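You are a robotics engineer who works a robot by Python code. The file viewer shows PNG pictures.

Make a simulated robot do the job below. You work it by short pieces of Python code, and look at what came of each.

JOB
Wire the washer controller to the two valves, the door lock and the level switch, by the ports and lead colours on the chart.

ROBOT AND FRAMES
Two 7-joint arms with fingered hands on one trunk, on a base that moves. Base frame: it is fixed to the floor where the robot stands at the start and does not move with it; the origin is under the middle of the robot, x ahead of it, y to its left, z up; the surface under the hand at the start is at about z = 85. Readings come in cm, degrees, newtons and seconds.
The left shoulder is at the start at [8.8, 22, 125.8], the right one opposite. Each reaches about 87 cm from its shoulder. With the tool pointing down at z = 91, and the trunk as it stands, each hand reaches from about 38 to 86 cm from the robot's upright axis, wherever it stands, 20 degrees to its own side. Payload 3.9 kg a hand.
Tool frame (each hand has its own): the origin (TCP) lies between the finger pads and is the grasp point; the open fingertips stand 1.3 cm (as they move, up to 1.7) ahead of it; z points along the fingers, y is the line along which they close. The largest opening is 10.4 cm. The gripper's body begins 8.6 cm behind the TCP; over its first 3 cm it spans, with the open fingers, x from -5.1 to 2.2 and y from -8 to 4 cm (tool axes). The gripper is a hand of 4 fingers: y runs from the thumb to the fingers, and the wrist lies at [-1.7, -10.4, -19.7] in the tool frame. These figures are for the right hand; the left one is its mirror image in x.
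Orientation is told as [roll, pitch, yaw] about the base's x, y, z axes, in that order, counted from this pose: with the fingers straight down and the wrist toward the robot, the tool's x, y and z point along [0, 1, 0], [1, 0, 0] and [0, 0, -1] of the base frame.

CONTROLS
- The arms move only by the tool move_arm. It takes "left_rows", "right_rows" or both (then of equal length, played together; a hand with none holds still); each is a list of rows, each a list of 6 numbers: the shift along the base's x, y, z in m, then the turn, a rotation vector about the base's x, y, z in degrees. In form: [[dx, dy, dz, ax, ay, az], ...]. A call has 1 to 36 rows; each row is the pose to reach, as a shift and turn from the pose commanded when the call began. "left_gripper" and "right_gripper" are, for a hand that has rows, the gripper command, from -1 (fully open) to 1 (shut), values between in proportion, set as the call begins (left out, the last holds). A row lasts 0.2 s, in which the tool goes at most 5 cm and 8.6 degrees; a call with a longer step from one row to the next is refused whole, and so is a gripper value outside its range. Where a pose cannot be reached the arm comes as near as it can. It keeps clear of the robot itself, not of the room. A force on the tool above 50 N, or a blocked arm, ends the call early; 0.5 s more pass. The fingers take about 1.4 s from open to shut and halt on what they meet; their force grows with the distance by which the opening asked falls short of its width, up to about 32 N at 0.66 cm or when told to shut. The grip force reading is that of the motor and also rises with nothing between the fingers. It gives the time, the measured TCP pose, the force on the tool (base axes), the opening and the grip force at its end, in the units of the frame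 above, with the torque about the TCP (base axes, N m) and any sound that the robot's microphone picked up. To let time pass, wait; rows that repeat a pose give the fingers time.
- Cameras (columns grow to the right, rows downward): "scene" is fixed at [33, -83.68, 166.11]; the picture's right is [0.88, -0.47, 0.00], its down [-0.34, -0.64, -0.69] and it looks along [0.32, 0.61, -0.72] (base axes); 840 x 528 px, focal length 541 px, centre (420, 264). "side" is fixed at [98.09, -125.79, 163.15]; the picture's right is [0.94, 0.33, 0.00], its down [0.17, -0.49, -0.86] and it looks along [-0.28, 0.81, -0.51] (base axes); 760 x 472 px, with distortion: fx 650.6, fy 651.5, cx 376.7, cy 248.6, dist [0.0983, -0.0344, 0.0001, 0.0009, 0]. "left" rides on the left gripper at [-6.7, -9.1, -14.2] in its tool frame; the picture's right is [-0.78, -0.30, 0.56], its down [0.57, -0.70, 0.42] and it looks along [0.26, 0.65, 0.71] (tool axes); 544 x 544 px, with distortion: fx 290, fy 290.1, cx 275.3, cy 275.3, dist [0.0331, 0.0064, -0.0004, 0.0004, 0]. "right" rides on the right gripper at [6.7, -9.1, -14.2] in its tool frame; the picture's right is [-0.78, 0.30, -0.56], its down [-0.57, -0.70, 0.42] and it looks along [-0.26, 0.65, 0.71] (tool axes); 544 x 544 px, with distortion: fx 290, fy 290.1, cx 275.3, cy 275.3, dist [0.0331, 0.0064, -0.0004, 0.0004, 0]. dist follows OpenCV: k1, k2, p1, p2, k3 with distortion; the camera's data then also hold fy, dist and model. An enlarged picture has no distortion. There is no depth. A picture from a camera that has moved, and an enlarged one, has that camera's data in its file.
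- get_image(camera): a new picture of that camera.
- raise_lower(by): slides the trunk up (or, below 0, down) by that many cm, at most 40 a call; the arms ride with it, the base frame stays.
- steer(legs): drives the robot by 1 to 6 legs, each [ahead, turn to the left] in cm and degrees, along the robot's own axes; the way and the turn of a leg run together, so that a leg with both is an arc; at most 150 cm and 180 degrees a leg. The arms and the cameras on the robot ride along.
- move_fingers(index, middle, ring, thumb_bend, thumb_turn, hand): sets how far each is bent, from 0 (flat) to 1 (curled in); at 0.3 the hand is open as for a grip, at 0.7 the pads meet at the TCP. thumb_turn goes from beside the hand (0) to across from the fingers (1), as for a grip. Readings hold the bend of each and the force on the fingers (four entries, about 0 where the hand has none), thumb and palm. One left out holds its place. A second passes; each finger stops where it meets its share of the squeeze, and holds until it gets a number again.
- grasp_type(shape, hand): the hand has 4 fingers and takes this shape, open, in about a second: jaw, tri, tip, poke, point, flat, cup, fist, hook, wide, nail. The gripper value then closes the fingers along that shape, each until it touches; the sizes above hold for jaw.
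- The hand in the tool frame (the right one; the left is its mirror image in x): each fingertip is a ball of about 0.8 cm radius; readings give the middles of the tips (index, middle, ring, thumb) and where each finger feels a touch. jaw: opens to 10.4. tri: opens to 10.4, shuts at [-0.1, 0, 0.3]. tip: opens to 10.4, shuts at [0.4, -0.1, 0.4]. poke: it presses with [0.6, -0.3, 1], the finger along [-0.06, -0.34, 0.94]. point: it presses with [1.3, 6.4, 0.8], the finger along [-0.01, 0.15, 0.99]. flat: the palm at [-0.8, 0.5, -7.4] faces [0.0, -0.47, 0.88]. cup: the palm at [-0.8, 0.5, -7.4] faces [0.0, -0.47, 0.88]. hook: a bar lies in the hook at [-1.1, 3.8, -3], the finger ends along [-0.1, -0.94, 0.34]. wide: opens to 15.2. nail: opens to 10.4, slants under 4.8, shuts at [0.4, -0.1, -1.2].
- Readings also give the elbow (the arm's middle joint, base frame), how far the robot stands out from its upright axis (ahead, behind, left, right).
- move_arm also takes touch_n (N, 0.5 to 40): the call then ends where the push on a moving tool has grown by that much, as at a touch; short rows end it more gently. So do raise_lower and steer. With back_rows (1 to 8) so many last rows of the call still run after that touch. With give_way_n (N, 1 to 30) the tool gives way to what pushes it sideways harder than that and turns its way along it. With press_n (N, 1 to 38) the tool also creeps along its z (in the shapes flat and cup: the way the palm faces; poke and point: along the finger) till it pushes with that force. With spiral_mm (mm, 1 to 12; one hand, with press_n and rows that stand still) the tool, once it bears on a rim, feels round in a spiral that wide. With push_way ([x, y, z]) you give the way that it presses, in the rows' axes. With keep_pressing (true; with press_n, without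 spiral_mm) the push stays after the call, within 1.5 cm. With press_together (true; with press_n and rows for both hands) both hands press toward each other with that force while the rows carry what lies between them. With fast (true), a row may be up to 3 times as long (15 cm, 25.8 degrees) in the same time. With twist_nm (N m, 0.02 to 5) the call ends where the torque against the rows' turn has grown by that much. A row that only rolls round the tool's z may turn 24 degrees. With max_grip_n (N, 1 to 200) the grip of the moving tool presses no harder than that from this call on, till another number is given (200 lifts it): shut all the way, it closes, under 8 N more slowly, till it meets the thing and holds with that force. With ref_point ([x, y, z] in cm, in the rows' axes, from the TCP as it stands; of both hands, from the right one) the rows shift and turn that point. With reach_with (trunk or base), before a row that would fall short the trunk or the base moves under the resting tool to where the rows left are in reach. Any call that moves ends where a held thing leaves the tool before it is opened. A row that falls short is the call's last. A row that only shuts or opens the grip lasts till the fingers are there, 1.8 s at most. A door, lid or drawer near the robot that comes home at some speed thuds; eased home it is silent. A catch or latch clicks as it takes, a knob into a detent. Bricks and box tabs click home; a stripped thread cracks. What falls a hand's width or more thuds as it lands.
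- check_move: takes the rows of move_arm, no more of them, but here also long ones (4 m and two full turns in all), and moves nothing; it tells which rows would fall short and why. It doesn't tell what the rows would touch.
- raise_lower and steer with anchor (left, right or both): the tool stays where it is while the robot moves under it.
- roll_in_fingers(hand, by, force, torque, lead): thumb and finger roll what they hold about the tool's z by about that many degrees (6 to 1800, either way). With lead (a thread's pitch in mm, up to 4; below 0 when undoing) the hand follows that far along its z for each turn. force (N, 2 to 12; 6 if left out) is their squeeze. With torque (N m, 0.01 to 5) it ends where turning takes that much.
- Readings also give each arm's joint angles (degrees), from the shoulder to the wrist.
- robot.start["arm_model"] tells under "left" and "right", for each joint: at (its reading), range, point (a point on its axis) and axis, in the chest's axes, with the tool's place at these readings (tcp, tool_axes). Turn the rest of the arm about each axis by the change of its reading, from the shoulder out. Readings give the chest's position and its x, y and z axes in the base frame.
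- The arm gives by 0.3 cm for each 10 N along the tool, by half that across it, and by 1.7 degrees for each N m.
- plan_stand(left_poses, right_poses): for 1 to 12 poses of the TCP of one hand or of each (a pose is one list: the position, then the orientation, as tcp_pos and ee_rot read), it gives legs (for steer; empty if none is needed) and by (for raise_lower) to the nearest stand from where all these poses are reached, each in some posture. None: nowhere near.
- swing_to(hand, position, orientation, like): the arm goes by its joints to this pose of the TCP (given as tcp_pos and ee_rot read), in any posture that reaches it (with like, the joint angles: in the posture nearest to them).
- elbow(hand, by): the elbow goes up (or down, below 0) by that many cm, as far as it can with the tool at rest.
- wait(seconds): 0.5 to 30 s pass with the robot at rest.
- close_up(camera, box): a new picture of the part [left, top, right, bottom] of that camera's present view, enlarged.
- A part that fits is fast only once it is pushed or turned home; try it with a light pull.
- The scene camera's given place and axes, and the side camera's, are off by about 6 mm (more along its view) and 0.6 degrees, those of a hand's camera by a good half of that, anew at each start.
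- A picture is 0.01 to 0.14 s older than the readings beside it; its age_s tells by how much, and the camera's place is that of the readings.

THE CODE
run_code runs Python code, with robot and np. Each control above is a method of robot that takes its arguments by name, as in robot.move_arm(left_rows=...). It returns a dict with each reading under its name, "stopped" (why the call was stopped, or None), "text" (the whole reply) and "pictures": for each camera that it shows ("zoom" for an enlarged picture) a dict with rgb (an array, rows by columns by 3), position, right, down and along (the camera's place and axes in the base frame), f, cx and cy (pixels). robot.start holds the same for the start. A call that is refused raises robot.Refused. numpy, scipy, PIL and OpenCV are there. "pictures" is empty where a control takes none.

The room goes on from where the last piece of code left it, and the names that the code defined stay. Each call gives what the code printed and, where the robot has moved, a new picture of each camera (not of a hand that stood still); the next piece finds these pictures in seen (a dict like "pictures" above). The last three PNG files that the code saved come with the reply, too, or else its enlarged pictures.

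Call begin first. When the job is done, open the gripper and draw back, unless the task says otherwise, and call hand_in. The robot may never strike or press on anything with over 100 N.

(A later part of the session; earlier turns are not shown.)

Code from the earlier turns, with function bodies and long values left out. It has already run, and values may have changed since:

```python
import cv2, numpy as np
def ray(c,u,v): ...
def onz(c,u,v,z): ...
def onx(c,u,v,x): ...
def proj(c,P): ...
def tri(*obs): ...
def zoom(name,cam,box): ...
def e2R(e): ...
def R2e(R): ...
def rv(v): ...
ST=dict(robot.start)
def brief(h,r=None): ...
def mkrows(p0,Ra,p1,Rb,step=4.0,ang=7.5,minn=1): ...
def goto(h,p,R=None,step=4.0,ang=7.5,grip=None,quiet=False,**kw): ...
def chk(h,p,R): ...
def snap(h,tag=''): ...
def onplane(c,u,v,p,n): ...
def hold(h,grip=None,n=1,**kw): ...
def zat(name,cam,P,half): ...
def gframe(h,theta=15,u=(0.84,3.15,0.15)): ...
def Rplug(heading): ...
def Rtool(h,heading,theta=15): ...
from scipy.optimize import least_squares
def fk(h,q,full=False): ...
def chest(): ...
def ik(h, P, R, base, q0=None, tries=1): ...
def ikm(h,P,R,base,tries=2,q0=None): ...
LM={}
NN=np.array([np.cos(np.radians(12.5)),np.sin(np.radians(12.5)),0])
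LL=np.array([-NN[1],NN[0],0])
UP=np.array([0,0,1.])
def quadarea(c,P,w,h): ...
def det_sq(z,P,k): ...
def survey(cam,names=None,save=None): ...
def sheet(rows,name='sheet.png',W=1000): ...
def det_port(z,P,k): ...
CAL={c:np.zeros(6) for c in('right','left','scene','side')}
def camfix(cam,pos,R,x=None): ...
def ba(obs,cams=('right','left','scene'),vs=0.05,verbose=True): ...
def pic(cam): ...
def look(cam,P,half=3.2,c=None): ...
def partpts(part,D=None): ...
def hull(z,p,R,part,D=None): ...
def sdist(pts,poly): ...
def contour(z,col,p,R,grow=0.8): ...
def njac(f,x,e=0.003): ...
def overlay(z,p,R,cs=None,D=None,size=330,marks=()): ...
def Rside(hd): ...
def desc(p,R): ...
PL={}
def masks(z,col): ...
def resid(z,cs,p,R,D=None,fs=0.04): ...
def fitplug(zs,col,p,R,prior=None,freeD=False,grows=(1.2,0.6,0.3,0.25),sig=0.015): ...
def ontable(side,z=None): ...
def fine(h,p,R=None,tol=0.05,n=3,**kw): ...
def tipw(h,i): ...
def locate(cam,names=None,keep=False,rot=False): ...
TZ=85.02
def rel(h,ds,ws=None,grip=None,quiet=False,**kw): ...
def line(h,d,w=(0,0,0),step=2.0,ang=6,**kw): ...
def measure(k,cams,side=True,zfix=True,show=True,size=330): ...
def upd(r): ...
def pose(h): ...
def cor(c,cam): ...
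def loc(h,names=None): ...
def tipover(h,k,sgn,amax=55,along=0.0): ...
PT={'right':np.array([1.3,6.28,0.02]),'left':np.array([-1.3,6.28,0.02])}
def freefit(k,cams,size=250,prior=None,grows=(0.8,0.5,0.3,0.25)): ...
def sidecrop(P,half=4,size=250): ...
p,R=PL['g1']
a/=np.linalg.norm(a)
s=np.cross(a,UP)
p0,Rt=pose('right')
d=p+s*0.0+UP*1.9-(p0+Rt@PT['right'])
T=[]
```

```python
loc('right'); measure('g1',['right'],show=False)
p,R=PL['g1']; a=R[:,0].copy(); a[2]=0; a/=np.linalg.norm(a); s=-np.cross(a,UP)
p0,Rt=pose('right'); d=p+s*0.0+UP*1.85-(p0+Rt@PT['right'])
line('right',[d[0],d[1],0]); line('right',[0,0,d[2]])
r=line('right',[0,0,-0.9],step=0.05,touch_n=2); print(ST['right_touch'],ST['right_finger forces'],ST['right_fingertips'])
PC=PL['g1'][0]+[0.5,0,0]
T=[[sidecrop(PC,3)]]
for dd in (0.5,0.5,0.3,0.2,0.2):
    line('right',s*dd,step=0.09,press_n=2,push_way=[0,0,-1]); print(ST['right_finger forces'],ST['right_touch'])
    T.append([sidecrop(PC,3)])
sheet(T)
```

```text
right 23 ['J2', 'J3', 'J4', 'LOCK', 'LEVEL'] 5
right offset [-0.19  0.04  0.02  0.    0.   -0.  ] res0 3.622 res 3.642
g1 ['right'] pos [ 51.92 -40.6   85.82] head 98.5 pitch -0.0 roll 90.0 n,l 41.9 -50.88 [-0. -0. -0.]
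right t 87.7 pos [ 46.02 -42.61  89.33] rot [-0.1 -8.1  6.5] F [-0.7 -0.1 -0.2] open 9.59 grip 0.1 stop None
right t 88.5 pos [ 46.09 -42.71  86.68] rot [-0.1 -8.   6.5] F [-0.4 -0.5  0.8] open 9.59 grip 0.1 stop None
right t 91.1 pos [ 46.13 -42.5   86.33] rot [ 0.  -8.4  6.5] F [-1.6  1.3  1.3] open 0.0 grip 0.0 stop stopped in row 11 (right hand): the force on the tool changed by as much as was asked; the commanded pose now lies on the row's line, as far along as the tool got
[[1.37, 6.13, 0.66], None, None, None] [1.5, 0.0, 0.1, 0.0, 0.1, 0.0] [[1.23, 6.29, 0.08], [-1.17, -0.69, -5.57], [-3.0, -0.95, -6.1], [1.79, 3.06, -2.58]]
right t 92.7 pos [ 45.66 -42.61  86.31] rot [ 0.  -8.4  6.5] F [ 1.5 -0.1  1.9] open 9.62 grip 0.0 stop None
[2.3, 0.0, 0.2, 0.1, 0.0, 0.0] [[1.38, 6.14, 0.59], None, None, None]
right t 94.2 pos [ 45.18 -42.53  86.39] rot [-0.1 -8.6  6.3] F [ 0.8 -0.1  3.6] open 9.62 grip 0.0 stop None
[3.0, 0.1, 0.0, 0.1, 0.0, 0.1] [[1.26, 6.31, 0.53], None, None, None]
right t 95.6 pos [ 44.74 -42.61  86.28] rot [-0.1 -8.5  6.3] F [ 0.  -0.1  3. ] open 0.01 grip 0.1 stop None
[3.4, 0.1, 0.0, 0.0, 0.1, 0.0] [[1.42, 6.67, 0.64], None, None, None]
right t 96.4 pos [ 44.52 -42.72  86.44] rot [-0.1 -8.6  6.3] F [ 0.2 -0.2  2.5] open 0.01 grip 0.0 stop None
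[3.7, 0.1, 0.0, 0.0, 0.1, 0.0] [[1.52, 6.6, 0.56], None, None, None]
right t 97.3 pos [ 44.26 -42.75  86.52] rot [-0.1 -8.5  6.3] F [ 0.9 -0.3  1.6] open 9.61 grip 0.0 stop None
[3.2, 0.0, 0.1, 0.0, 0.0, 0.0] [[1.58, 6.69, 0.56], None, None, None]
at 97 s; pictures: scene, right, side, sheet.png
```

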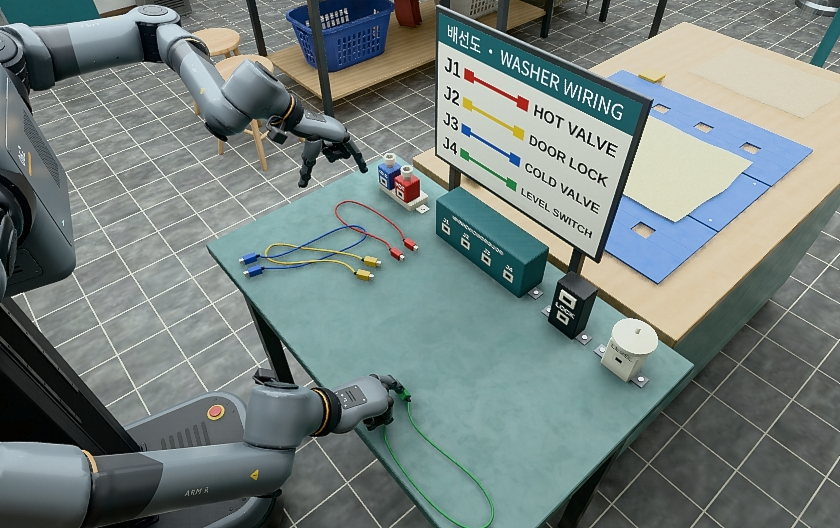

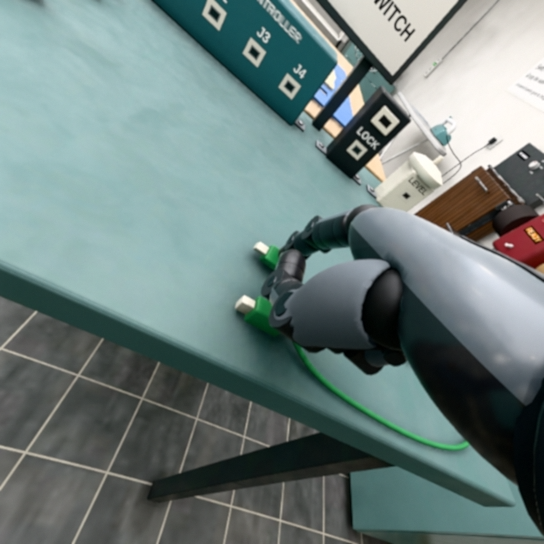

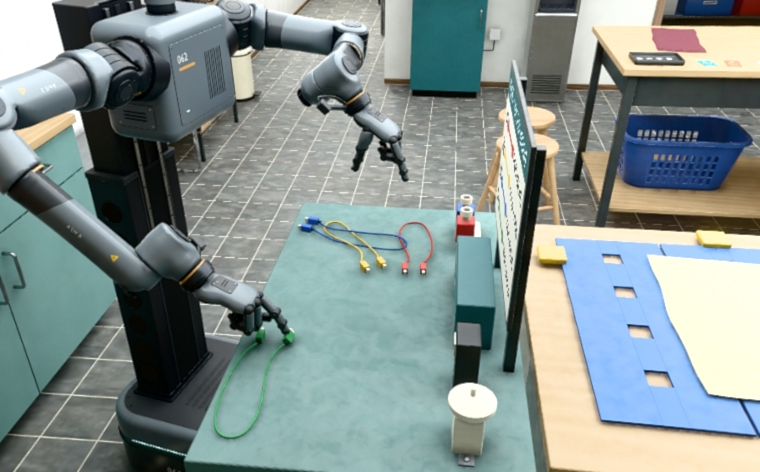

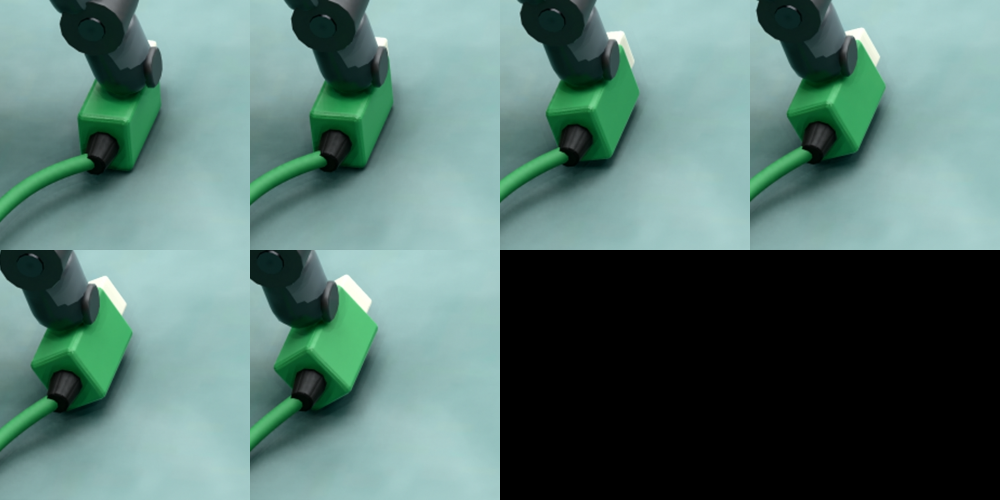

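```python
T=[]
for dd in (0.25,0.25,0.25,0.25):
    line('right',s*dd,step=0.09,press_n=2,push_way=[0,0,-1]); print(ST['right_finger forces'],ST['right_touch'])
    T.append([sidecrop(PC,3)])
sheet(T)
```

```text
right t 98.5 pos [ 44.02 -42.68  86.51] rot [ 0.  -8.3  6.4] F [0.1 0.6 1.3] open 0.0 grip 0.1 stop None
[2.3, 0.0, 0.0, 0.0, 0.0, 0.0] [[1.55, 6.82, 0.64], None, None, None]
right t 99.4 pos [ 43.91 -42.82  86.5 ] rot [ 0.  -8.2  6.4] F [-1.2 -0.6  0.4] open 9.63 grip 0.2 stop None
[1.5, 0.0, 0.0, 0.0, 0.0, 0.0] [[1.61, 6.81, 0.6], None, None, None]
right t 100.4 pos [ 43.53 -42.88  86.37] rot [ 0.  -8.2  6.4] F [-0.1 -0.2  0.6] open 9.63 grip 0.1 stop None
[0.7, 0.0, 0.1, 0.0, 0.0, 0.0] [[1.66, 6.8, 0.57], None, None, None]
right t 101.7 pos [ 43.41 -42.92  86.3 ] rot [ 0.  -8.2  6.4] F [0.  0.9 0.5] open 9.63 grip 0.1 stop None
[1.0, 0.0, 0.0, 0.0, 0.0, 0.0] [[1.49, 6.82, 0.45], None, None, None]
at 102 s; pictures: scene, right, side, sheet.png
```

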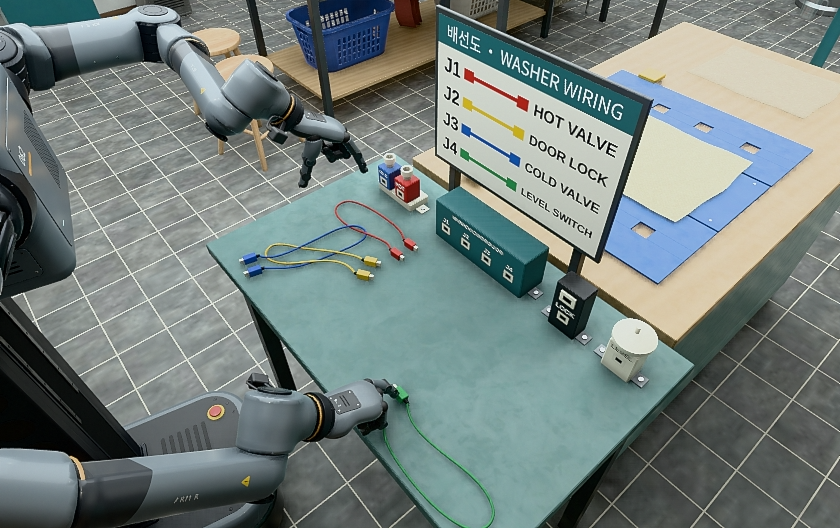

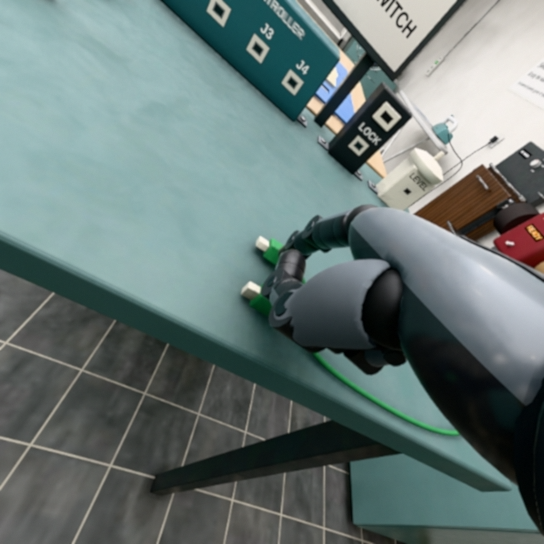

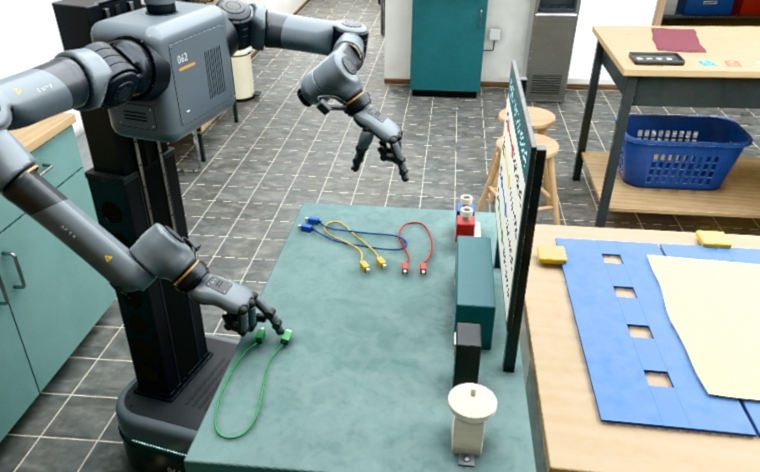

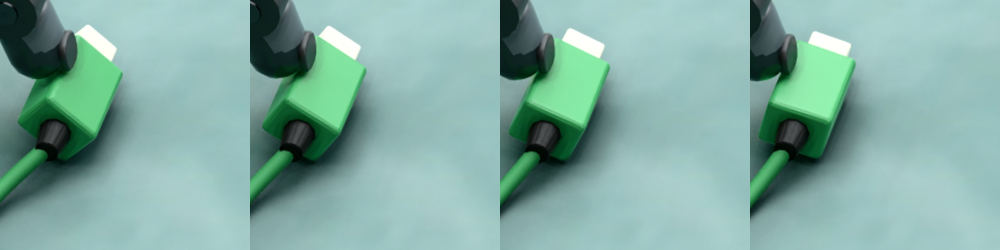

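```python
T=[]
line('right',s*0.2-UP*0.1,step=0.09); T.append([sidecrop(PC,3)])
line('right',s*0.2+UP*0.5,step=0.25); T.append([sidecrop(PC,3)])
line('right',UP*4,step=1); upd(robot.wait(seconds=1)); T.append([sidecrop(PC,3)])
PL['g1']=(PL['g1'][0]+s*1.3-UP*0.17,rv([0,0,98]))
measure('g1',['right','scene'],side=False,show=False,size=250); sheet(T+[measure.tiles])
```

```text
right t 102.9 pos [ 43.2  -42.96  86.23] rot [ 0.  -8.2  6.4] F [0.8 0.9 0.7] open 0.01 grip 0.1 stop None
right t 104.2 pos [ 43.   -43.08  86.66] rot [ 0.  -8.2  6.3] F [0.  0.6 0.6] open 0.01 grip 0.1 stop None
right t 105.4 pos [ 42.81 -43.    90.61] rot [ 0.  -8.2  6.2] F [-0.6  0.6  0.4] open 0.01 grip 0.0 stop None
g1 ['right', 'scene'] pos [ 51.17 -40.64  85.66] head 103.8 pitch 0.2 roll -0.0 n,l 41.16 -50.75 [ 0.01 -0.04  0.02 -0.02  0.02  0.01]
at 106 s; pictures: scene, right, side, sheet.png
```

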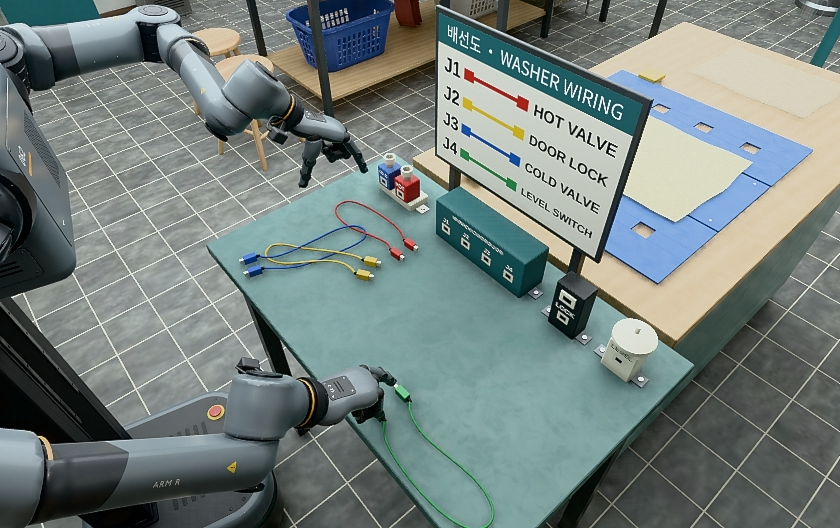

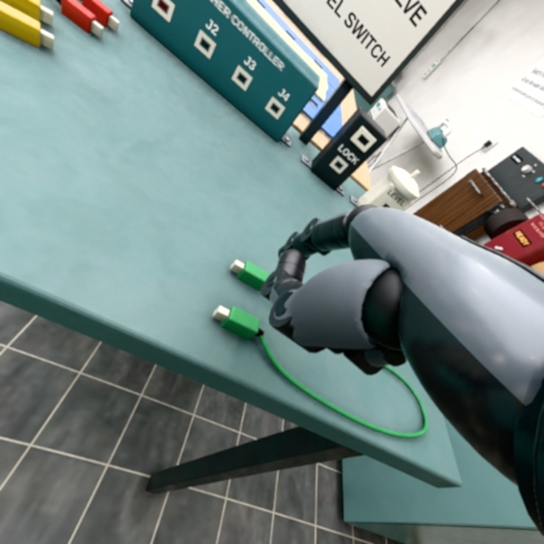

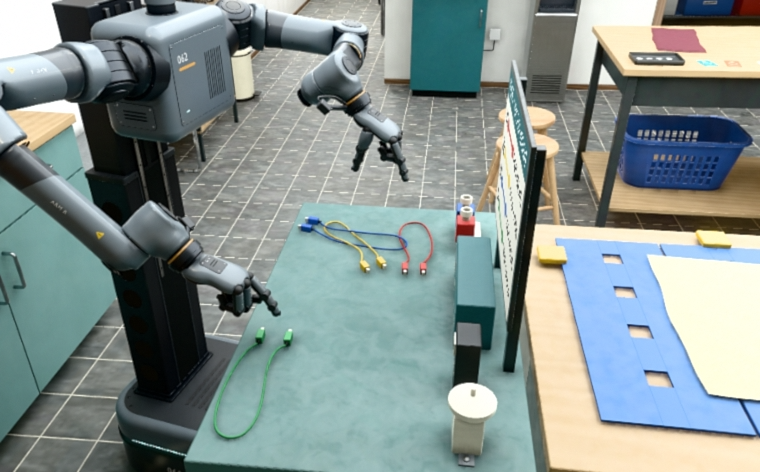

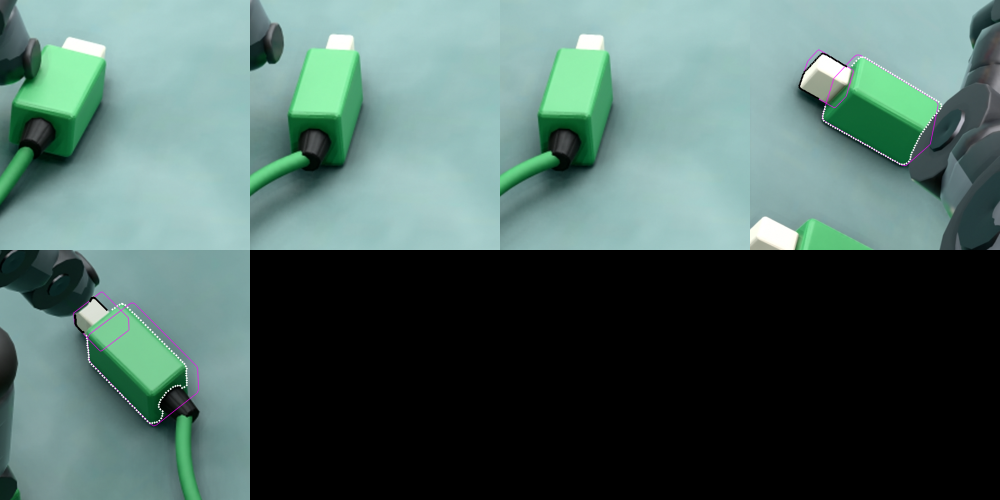

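```python
goto('right',[50,-42,104],e2R([0,0,10]))
upd(robot.grasp_type(shape='tip',hand='right'))
PL['g1']=(PL['g1'][0],Rside(103))
loc('left'); loc('right')
T=[]
for k,cams in [('r1',['scene','left']),('r2',['scene','left']),('y1',['scene','left']),('y2',['scene','left']),('b1',['scene']),('b2',['scene']),('g1',['right']),('g2',['right'])]:
    measure(k,cams,show=False,size=125); T.append(measure.tiles)
# side camera calibration from plugs
sidepix={'r1':(423,268),'r2':(405,268),'y1':(381,262),'y2':(365,266),'b1':(314,220),'b2':(307,228),'g1':(288,338),'g2':(260,336)}
raw=robot.get_image(camera='side')['pictures']['side']
def f(x):
    CAL['side']=x; c=cor(raw,'side')
    return np.r_[np.concatenate([proj(c,PL[k][0])-sidepix[k] for k in sidepix]),x[:3]/0.8,x[3:]/0.8]
s_=least_squares(f,np.zeros(6)); CAL['side']=s_.x; print(s_.x,s_.fun)
sheet(T)
```

```text
right t 108.1 pos [ 50.11 -41.92 104.12] rot [-0.1  0.1  9.8] F [0.  0.  0.5] open 0.01 grip 0.0 stop None
left 24 ['yL', 'bL', 'gL', 'gR', 'HOT', 'J1', 'J2', 'J3', 'J4'] 10
left offset [-0.01 -0.02  0.08 -0.   -0.    0.  ] res0 0.11599999999999999 res 0.068
right 25 ['gR', 'J1', 'J2', 'J3', 'J4'] 7
right offset [-0.03 -0.01 -0.04 -0.    0.    0.  ] res0 0.052000000000000005 res 0.008
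r1 ['scene', 'left'] pos [68.41 -9.06 85.82] head -73.0 pitch -0.2 roll 89.9 n,l 64.83 -23.65 [-0.    0.01  0.   -0.   -0.03 -0.01]
r2 ['scene', 'left'] pos [ 64.58 -10.25  85.82] head -73.0 pitch -0.1 roll 89.8 n,l 60.83 -23.99 [-0.01  0.01  0.01 -0.   -0.03 -0.01]
y1 ['scene', 'left'] pos [58.9  -9.78 85.82] head -46.1 pitch -0.0 roll 89.7 n,l 55.39 -22.3 [-0.01  0.01  0.01  0.   -0.04 -0.01]
y2 ['scene', 'left'] pos [ 56.01 -12.58  85.82] head -46.0 pitch -0.0 roll 89.6 n,l 51.96 -24.41 [-0.01  0.02  0.01  0.   -0.03 -0.01]
b1 ['scene'] pos [36.86  3.14 85.82] head -179.9 pitch 0.0 roll 90.0 n,l 36.66 -4.91 [-0. -0. -0.]
b2 ['scene'] pos [36.77 -0.86 85.82] head 178.5 pitch -0.0 roll 90.0 n,l 35.71 -8.8 [-0. -0. -0.]
g1 ['right'] pos [ 50.98 -40.66  85.82] head 104.6 pitch 0.0 roll 90.2 n,l 40.98 -50.73 [-0. -0. -0.]
g2 ['right'] pos [ 45.78 -41.81  85.82] head 104.3 pitch 0.0 roll 90.4 n,l 35.64 -50.72 [-0. -0. -0.]
[ 0.03  0.06 -0.13 -0.08 -0.05 -0.03] [ 0.28  0.08 -0.   -0.26  0.19  0.1  -0.31  0.21 -0.08  0.24 -0.09 -0.37 -0.05  0.02  0.05 -0.01  0.04  0.07 -0.16 -0.1  -0.06 -0.03]
at 109 s; pictures: scene, right, side, sheet.png
```

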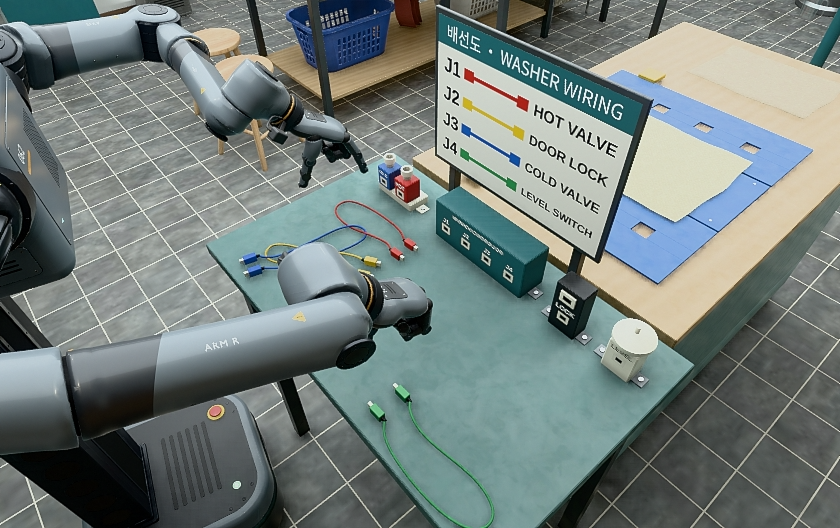

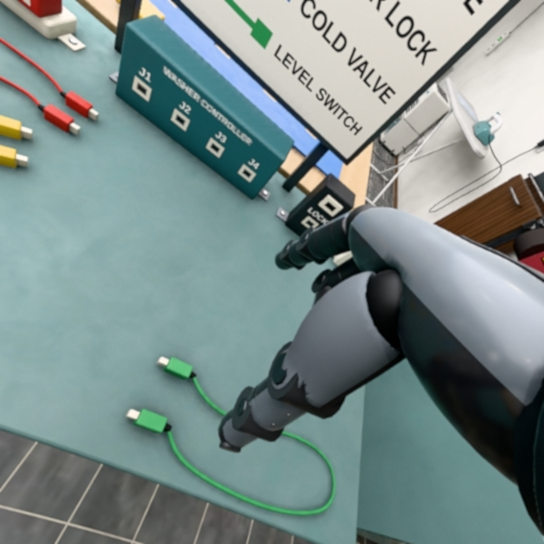

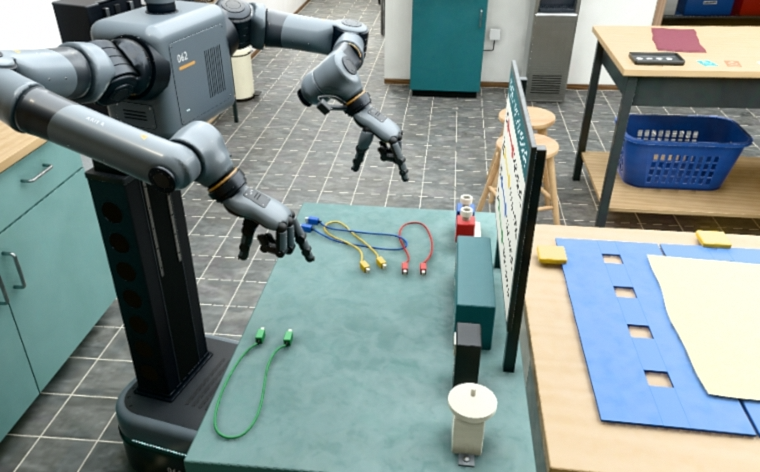

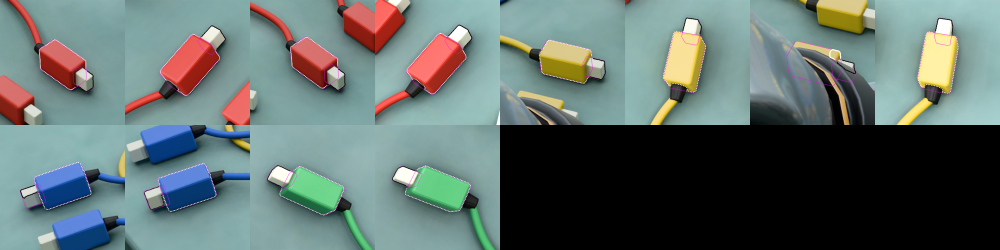

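```python
sd=pic('side'); sc_=pic('scene')
def nl(P): return np.array([P@NN,P@LL,P[2]])
print('cabinet foot',[nl(onz(sd,u,v,0)) for u,v in[(2,440),(42,390),(112,300)]])
print('cabinet top',[nl(onz(sd,u,v,z)) for u,v in[(2,170),(75,117)] for z in(85,92)])
print('leg foot',nl(onz(sc_,303,434,0)),nl(onz(sc_,310,430,0)),nl(onz(sc_,298,434,0)))
print('table',[nl(onz(sc_,u,v,TZ)) for u,v in[(207,243),(435,527),(695,367),(385,155)]],nl(onz(sd,185,458,TZ)))
print('base side',[nl(onz(sd,u,v,25)) for u,v in[(117,400),(135,435),(185,452),(240,345)]])
a=zoom('b1','scene',[100,340,400,528]); b=zoom('b2','side',[0,250,354,470])
```

```text
cabinet foot [array([-68.11,  -6.72,   0.  ]), array([-68.32,  15.86,   0.  ]), array([-69.46,  69.87,   0.  ])]
cabinet top [array([-56.25,  14.96,  85.  ]), array([-45.07,   0.71,  92.  ]), array([-58.3 ,  58.69,  85.  ]), array([-46.93,  40.52,  92.  ])]
leg foot [35.85 -0.35  0.  ] [38.36 -0.64  0.  ] [34.59  0.72  0.  ]
table [array([32.01,  6.22, 85.02]), array([ 31.33, -70.1 ,  85.02]), array([ 83.66, -79.71,  85.02]), array([81.52,  6.75, 85.02])] [ 32.01 -79.11  85.02]
base side [array([-23.66, -10.53,  25.  ]), array([-12.62, -22.83,  25.  ]), array([  3.17, -27.21,  25.  ]), array([ 4.48, 17.48, 25.  ])]
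at 109 s; pictures: 590_zoom.png, 591_zoom.png
```

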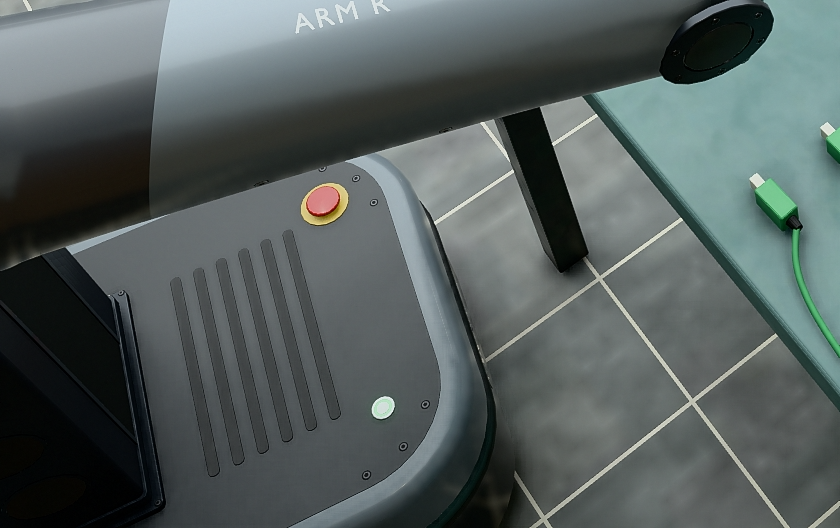

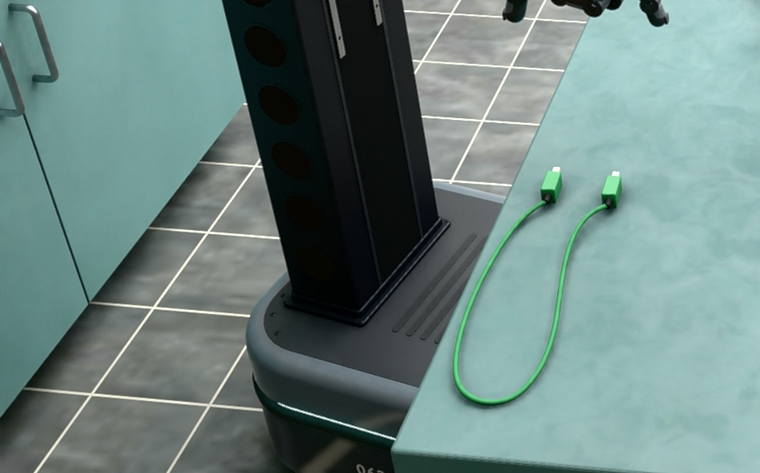

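```python
goto('right',[48,-28,108],e2R([0,0,10]))
goto('left',[50,14,108],e2R([0,0,-10]))
r=upd(robot.raise_lower(by=9)); print(r['stopped'],ST['chest position'])
r=upd(robot.steer(legs=[[-6,0],[0,-77.5]])); print(r['stopped'],ST['robot x, y, heading'],ST['chest position'],ST['stands out'])
```

```text
right t 110.2 pos [ 50.03 -39.82 104.78] rot [-0.1  0.  10.4] F [-0.6  0.6  0.5] open 10.41 grip 0.1 stop None
left t 112.3 pos [ 49.76  14.23 108.04] rot [  0.1   0.3 -10.1] F [ 1.1 -0.2  0.2] open 9.78 grip 0.0 stop None
None [-0.03, 0.02, 134.07]
None [-6.09, -0.18, -78.0] [-5.83, 0.0, 134.13] [56.6, 23.6, 54.4, 57.1]
at 118 s; pictures: scene, right, left, side
```

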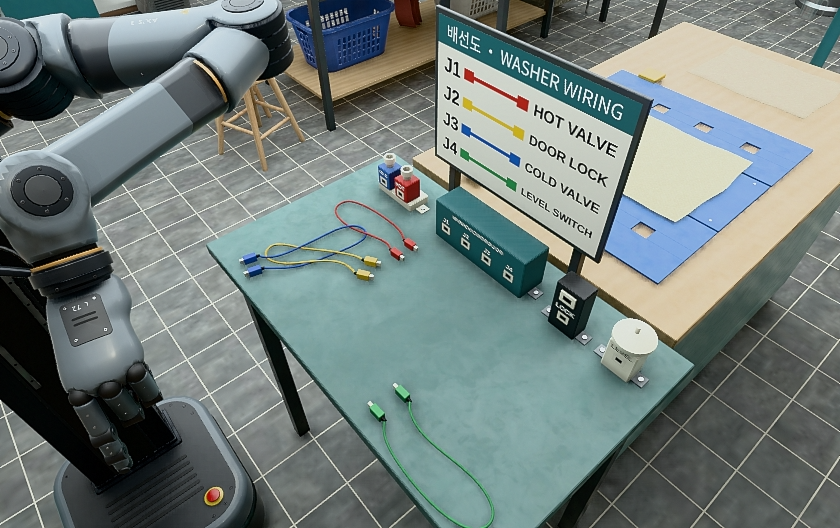

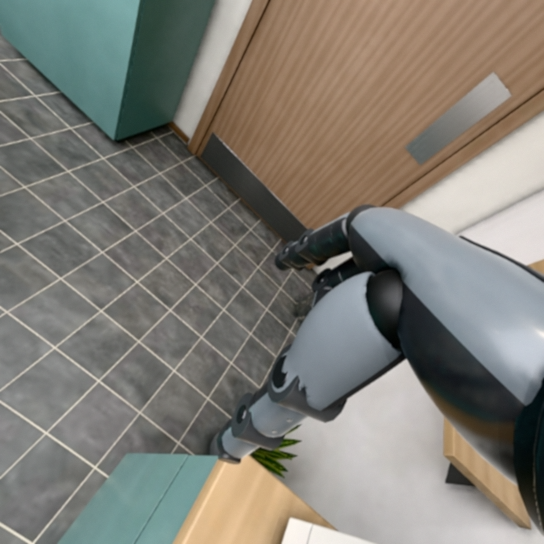

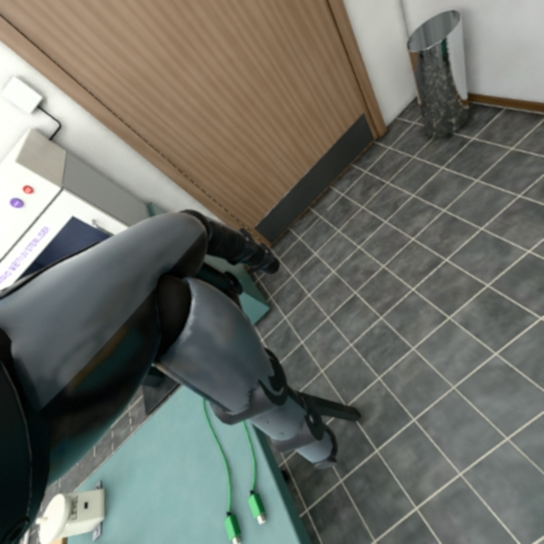

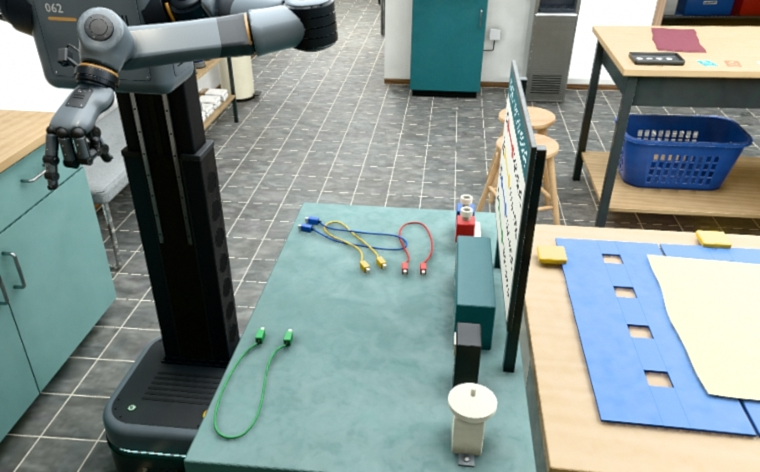

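```python
print(ST['right_joint angles'],nl(np.array(ST['right_elbow'])),nl(pose('right')[0]),ST['right_ee_rot'])
print(ST['left_joint angles'],nl(np.array(ST['left_elbow'])),nl(pose('left')[0]),ST['left_ee_rot'])
c=pic('right'); print(nl(c['position']))
print('cab foot',nl(onz(c,125,455,0)),'cab top',[nl(onz(c,217,455,z)) for z in(75,80,85,90)])
print('white',[nl(onz(c,290,518,z)) for z in(80,90,100,110,120)])
print('door',nl(onz(c,200,160,0)),nl(onz(c,290,240,0)),'other cab',nl(onz(c,115,140,0)))
c=pic('left'); print('leg',nl(onz(c,358,412,0)))
print(robot.plan_stand(right_poses=[list(pose('right')[0])+list(ST['right_ee_rot'])])['text'])
```

```text
[-66.4, 106.4, 50.4, 101.4, -71.2, 34.8, 172.7] [-55.99  -5.37 143.1 ] [-46.14 -48.19 113.74] [-0.1, -0.2, -67.8]
[58.1, 82.2, -58.8, 141.4, 54.0, -69.4, 70.4] [ 41.69 -21.26 136.4 ] [  7.77 -48.78 116.87] [-0.1, 0.2, -88.3]
[-40.8  -37.82 128.2 ]
cab foot [-61.84 -48.6    0.  ] cab top [array([-61.86, -49.34,  75.  ]), array([-59.88, -48.26,  80.  ]), array([-57.91, -47.18,  85.  ]), array([-55.93, -46.09,  90.  ])]
white [array([-75.64, -48.02,  80.  ]), array([-68.41, -45.9 ,  90.  ]), array([-61.18, -43.79, 100.  ]), array([-53.96, -41.67, 110.  ]), array([-46.73, -39.56, 120.  ])]
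door [  15.21 -186.93    0.  ] [ -61.81 -194.13    0.  ] other cab [  44.66 -149.95    0.  ]
leg [ 35.45 -74.41   0.  ]
legs: []
by: 0.0
at 118 s; pictures: scene, side
```

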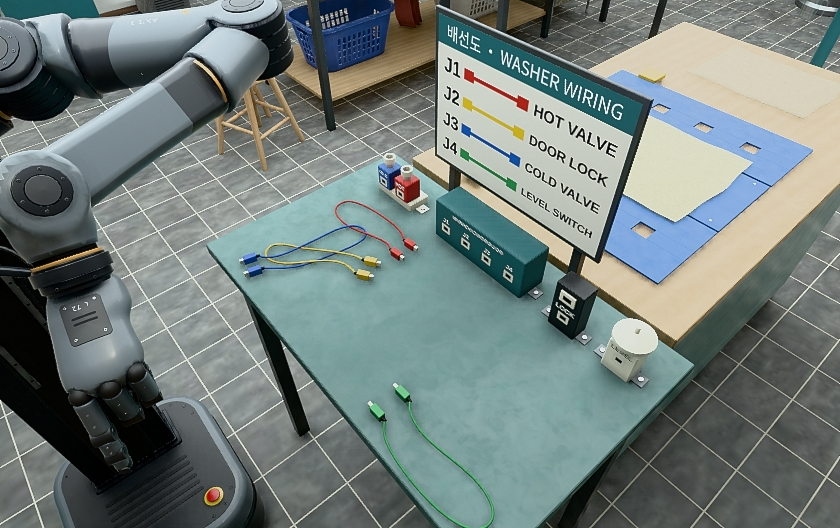

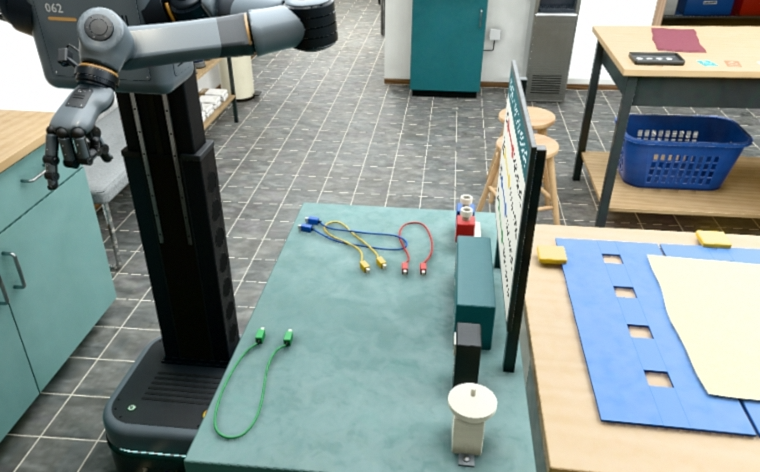

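```python
r=upd(robot.steer(legs=[[0,38]])); print(r['stopped'],ST['robot x, y, heading'])
def basepose():
    cp,cR=chest(); return np.array([cp[0],cp[1],np.degrees(np.arctan2(cR[1,0],cR[0,0])),cp[2]])
print(basepose())
def fkw(h,q):
    cp,cR=chest(); P,R,pts=fk(h,q,True); return cp+cR@P,cR@R,[cp+cR@x for x in pts]
QPARK=[25,45,-20,115,30,-85,70]
P,R,pts=fkw('right',QPARK); print(fk('right',QPARK)[0],R2e(fk('right',QPARK)[1]),P,R2e(R),pts[3])
b=basepose(); Rb=rv([0,0,b[2]])
P=np.array([b[0],b[1],0])+Rb@[50,-26,116]; R=Rb@e2R([0,0,0])
e,q=ik('right',P,R,b,q0=QPARK); print(e,q)
r=upd(robot.swing_to(hand='right',position=[float(x) for x in P],orientation=[float(x) for x in R2e(R)],like=[float(x) for x in q])); print(r['stopped'],ST['right_joint angles'],ST['stands out'])
```

```text
None [-5.68, 0.31, -40.5]
[ -5.82   0.05 -40.59 134.13]
[ 61.62 -23.48 -21.31] [ 17.75   1.94 -25.82] [ 25.69 -57.87 112.82] [ 17.72   1.94 -66.41] [-16.19 -44.93 116.64]
0.00014790583616546392 [ 11.21  57.39  -8.15 137.62  41.99 -90.59  45.18]
None [11.7, 57.3, -8.0, 137.7, 42.4, -91.1, 45.1] [56.9, 23.9, 54.3, 54.1]
at 124 s; pictures: scene, right, left, side
```

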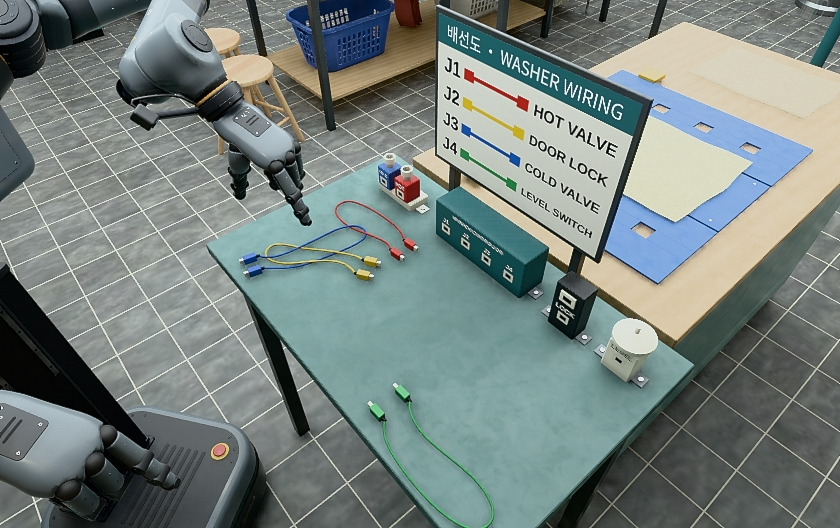

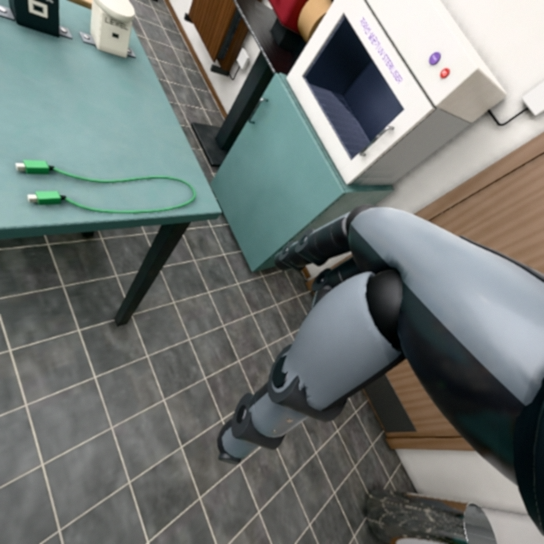

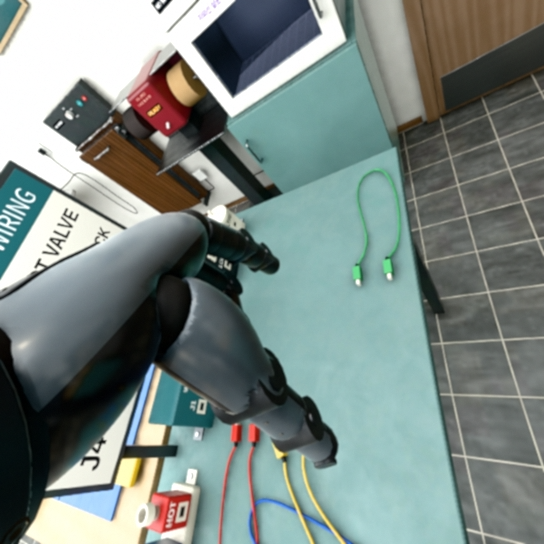

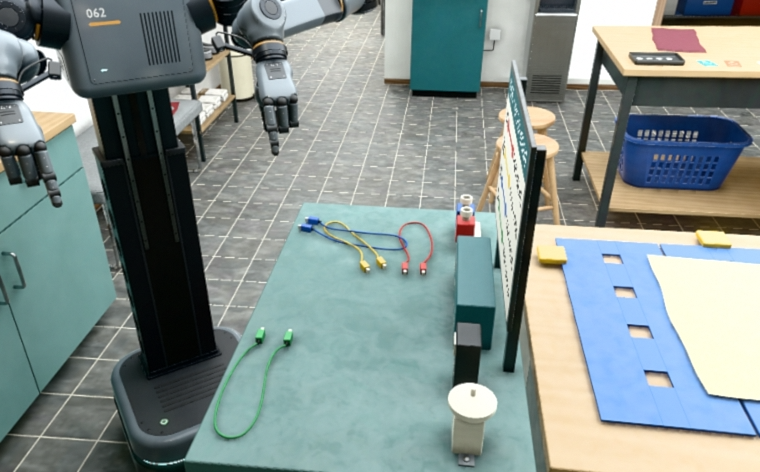

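```python
def drive_to(n,l,head=12.5,rev=False):
    b=basepose(); tg=NN*n+LL*l; d=tg[:2]-b[:2]; dist=np.linalg.norm(d); hd=np.degrees(np.arctan2(d[1],d[0]))
    if rev: hd+=180; dist=-dist
    w=lambda a:(a+180)%360-180
    legs=[[0,float(w(hd-b[2]))],[float(dist),0],[0,float(w(head-hd))]]
    print(legs); r=upd(robot.steer(legs=legs)); b=basepose(); print(r['stopped'],b,nl(np.r_[b[:2],0])); return r
drive_to(0,-50)
```

```text
[[0, -30.531799869625218], [51.561409652571626, 0], [0, 83.6113433113473]]
None [ 10.51 -48.47  11.1  133.91] [ -0.23 -49.6    0.  ]
at 133 s; pictures: scene, right, left, side
```

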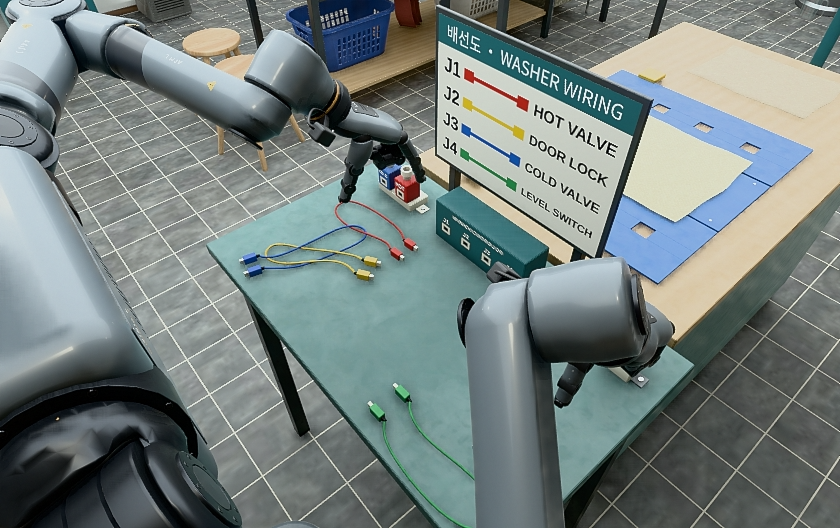

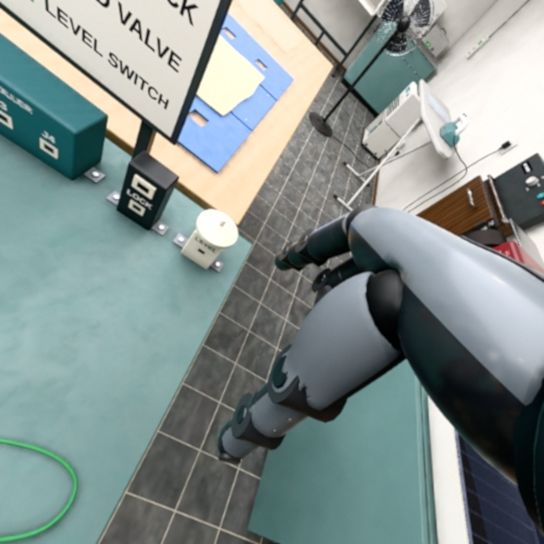

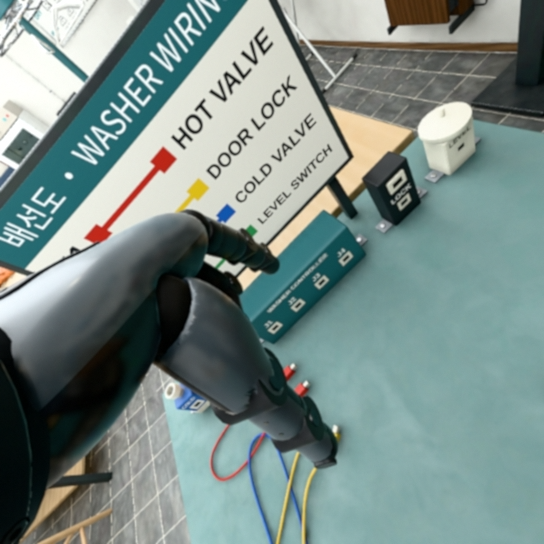

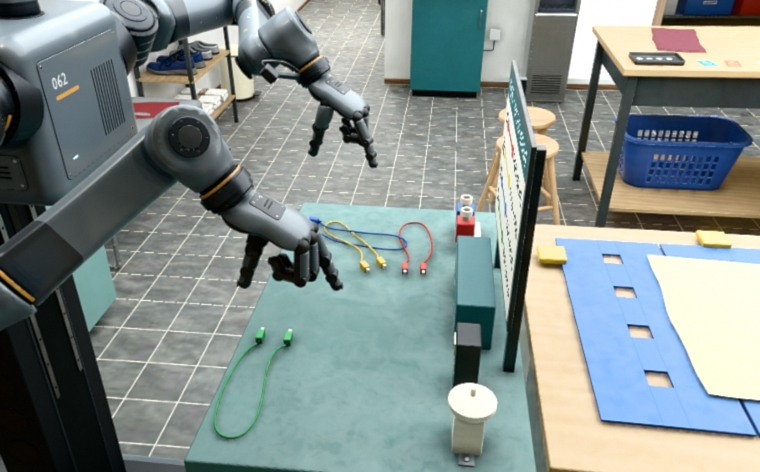

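```python
r=upd(robot.steer(legs=[[0,1.4],[6,0]])); b=basepose(); print(r['stopped'],b,nl(np.r_[b[:2],0]))
locate('left',rot=True); locate('right',rot=True)
upd(robot.grasp_type(shape='tip',hand='left'))
for g in (0.4,0.55,0.62):
    hold('left',g); print(g,ST['left_opening'],ST['left_bend'],ST['left_fingertips'])
hold('left',0.4)
for k in ['COLD','HOT','J1','J2','J3']:
    m,q=ikm('left',LM[k]-NN*1.5,Rtool('left',12.5),b,tries=1); print(k,round(m,1),q.round(0),nl(fkw('left',q)[2][3]).round(0))
for k in ['r1','r2','y1','y2','b1','b2']:
    hd=np.degrees(np.arctan2(PL[k][1][1,0],PL[k][1][0,0]))
    m,q=ikm('left',PL[k][0],Rtool('left',hd),b,q0=[30,40,-30,90,30,-70,50]); print(k,round(m,1),q.round(0),nl(fkw('left',q)[2][3]).round(0))
```

```text
None [ 17.05 -46.97  12.45 133.81] [  6.48 -49.55   0.  ]
left 26 ['rR', 'yR', 'bR', 'COLD', 'J1', 'J2', 'J3', 'J4', 'LOCK'] 16
left offset [ 0.06  0.13 -0.11 -0.16 -0.17 -0.06] res0 0.23600000000000002 res 0.076
right 27 ['J4', 'LOCK'] 3
right offset [-0.04 -0.04 -0.08  0.    0.03 -0.06] res0 0.11599999999999999 res 0.002
0.4 3.11 [0.59, 0.93, 0.95, 0.59, 1.0] [[-0.95, 2.18, 0.46], [1.11, -0.18, -4.51], [3.01, -0.73, -5.39], [0.06, -2.53, 0.35]]
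0.55 2.03 [0.61, 0.93, 0.95, 0.61, 1.0] [[-0.85, 1.98, 0.54], [1.11, -0.38, -4.62], [3.01, -0.73, -5.39], [-0.04, -1.98, 0.3]]
0.62 2.11 [0.63, 0.93, 0.95, 0.61, 1.0] [[-0.8, 1.7, 0.44], [1.11, -0.38, -4.62], [3.01, -0.73, -5.39], [-0.06, -1.84, 0.24]]
COLD 29.1 [ 32.  31. -33.  58.   7. -86. 131.] [ 31. -15. 114.]
HOT 24.4 [ 31.  22. -26.  59.  -4. -91. 131.] [ 31. -20. 112.]
J1 16.2 [ 38.   9. -35.  54.  -5. -99. 142.] [ 33. -27. 113.]
J2 15.3 [  42.    3.  -39.   48.   -2. -100.  147.] [ 34. -30. 114.]
J3 16.2 [ 52.  -1. -53.  38.  14. -99. 156.] [ 36. -34. 117.]
r1 51.4 [ 13.  47. -42.  93.  14. -44.  77.] [ 21.  -8. 114.]
r2 43.9 [  7.  51. -43. 100.  10. -45.  82.] [ 18.  -7. 114.]
y1 36.7 [ -4.  43. -38. 107.  -8. -64. 105.] [ 13.  -9. 112.]
y2 32.5 [-11.  39. -36. 112. -15. -66. 103.] [ 10. -11. 110.]
b1 43.0 [  4.  82. -39.  90. 121. -69. -95.] [ 16.   1. 128.]
b2 45.9 [ -2.  81. -34.  98. 115. -67. -89.] [ 15.   1. 127.]
at 141 s; pictures: scene, right, left, side, 625_zoom.png, 626_zoom.png, 627_zoom.png
```

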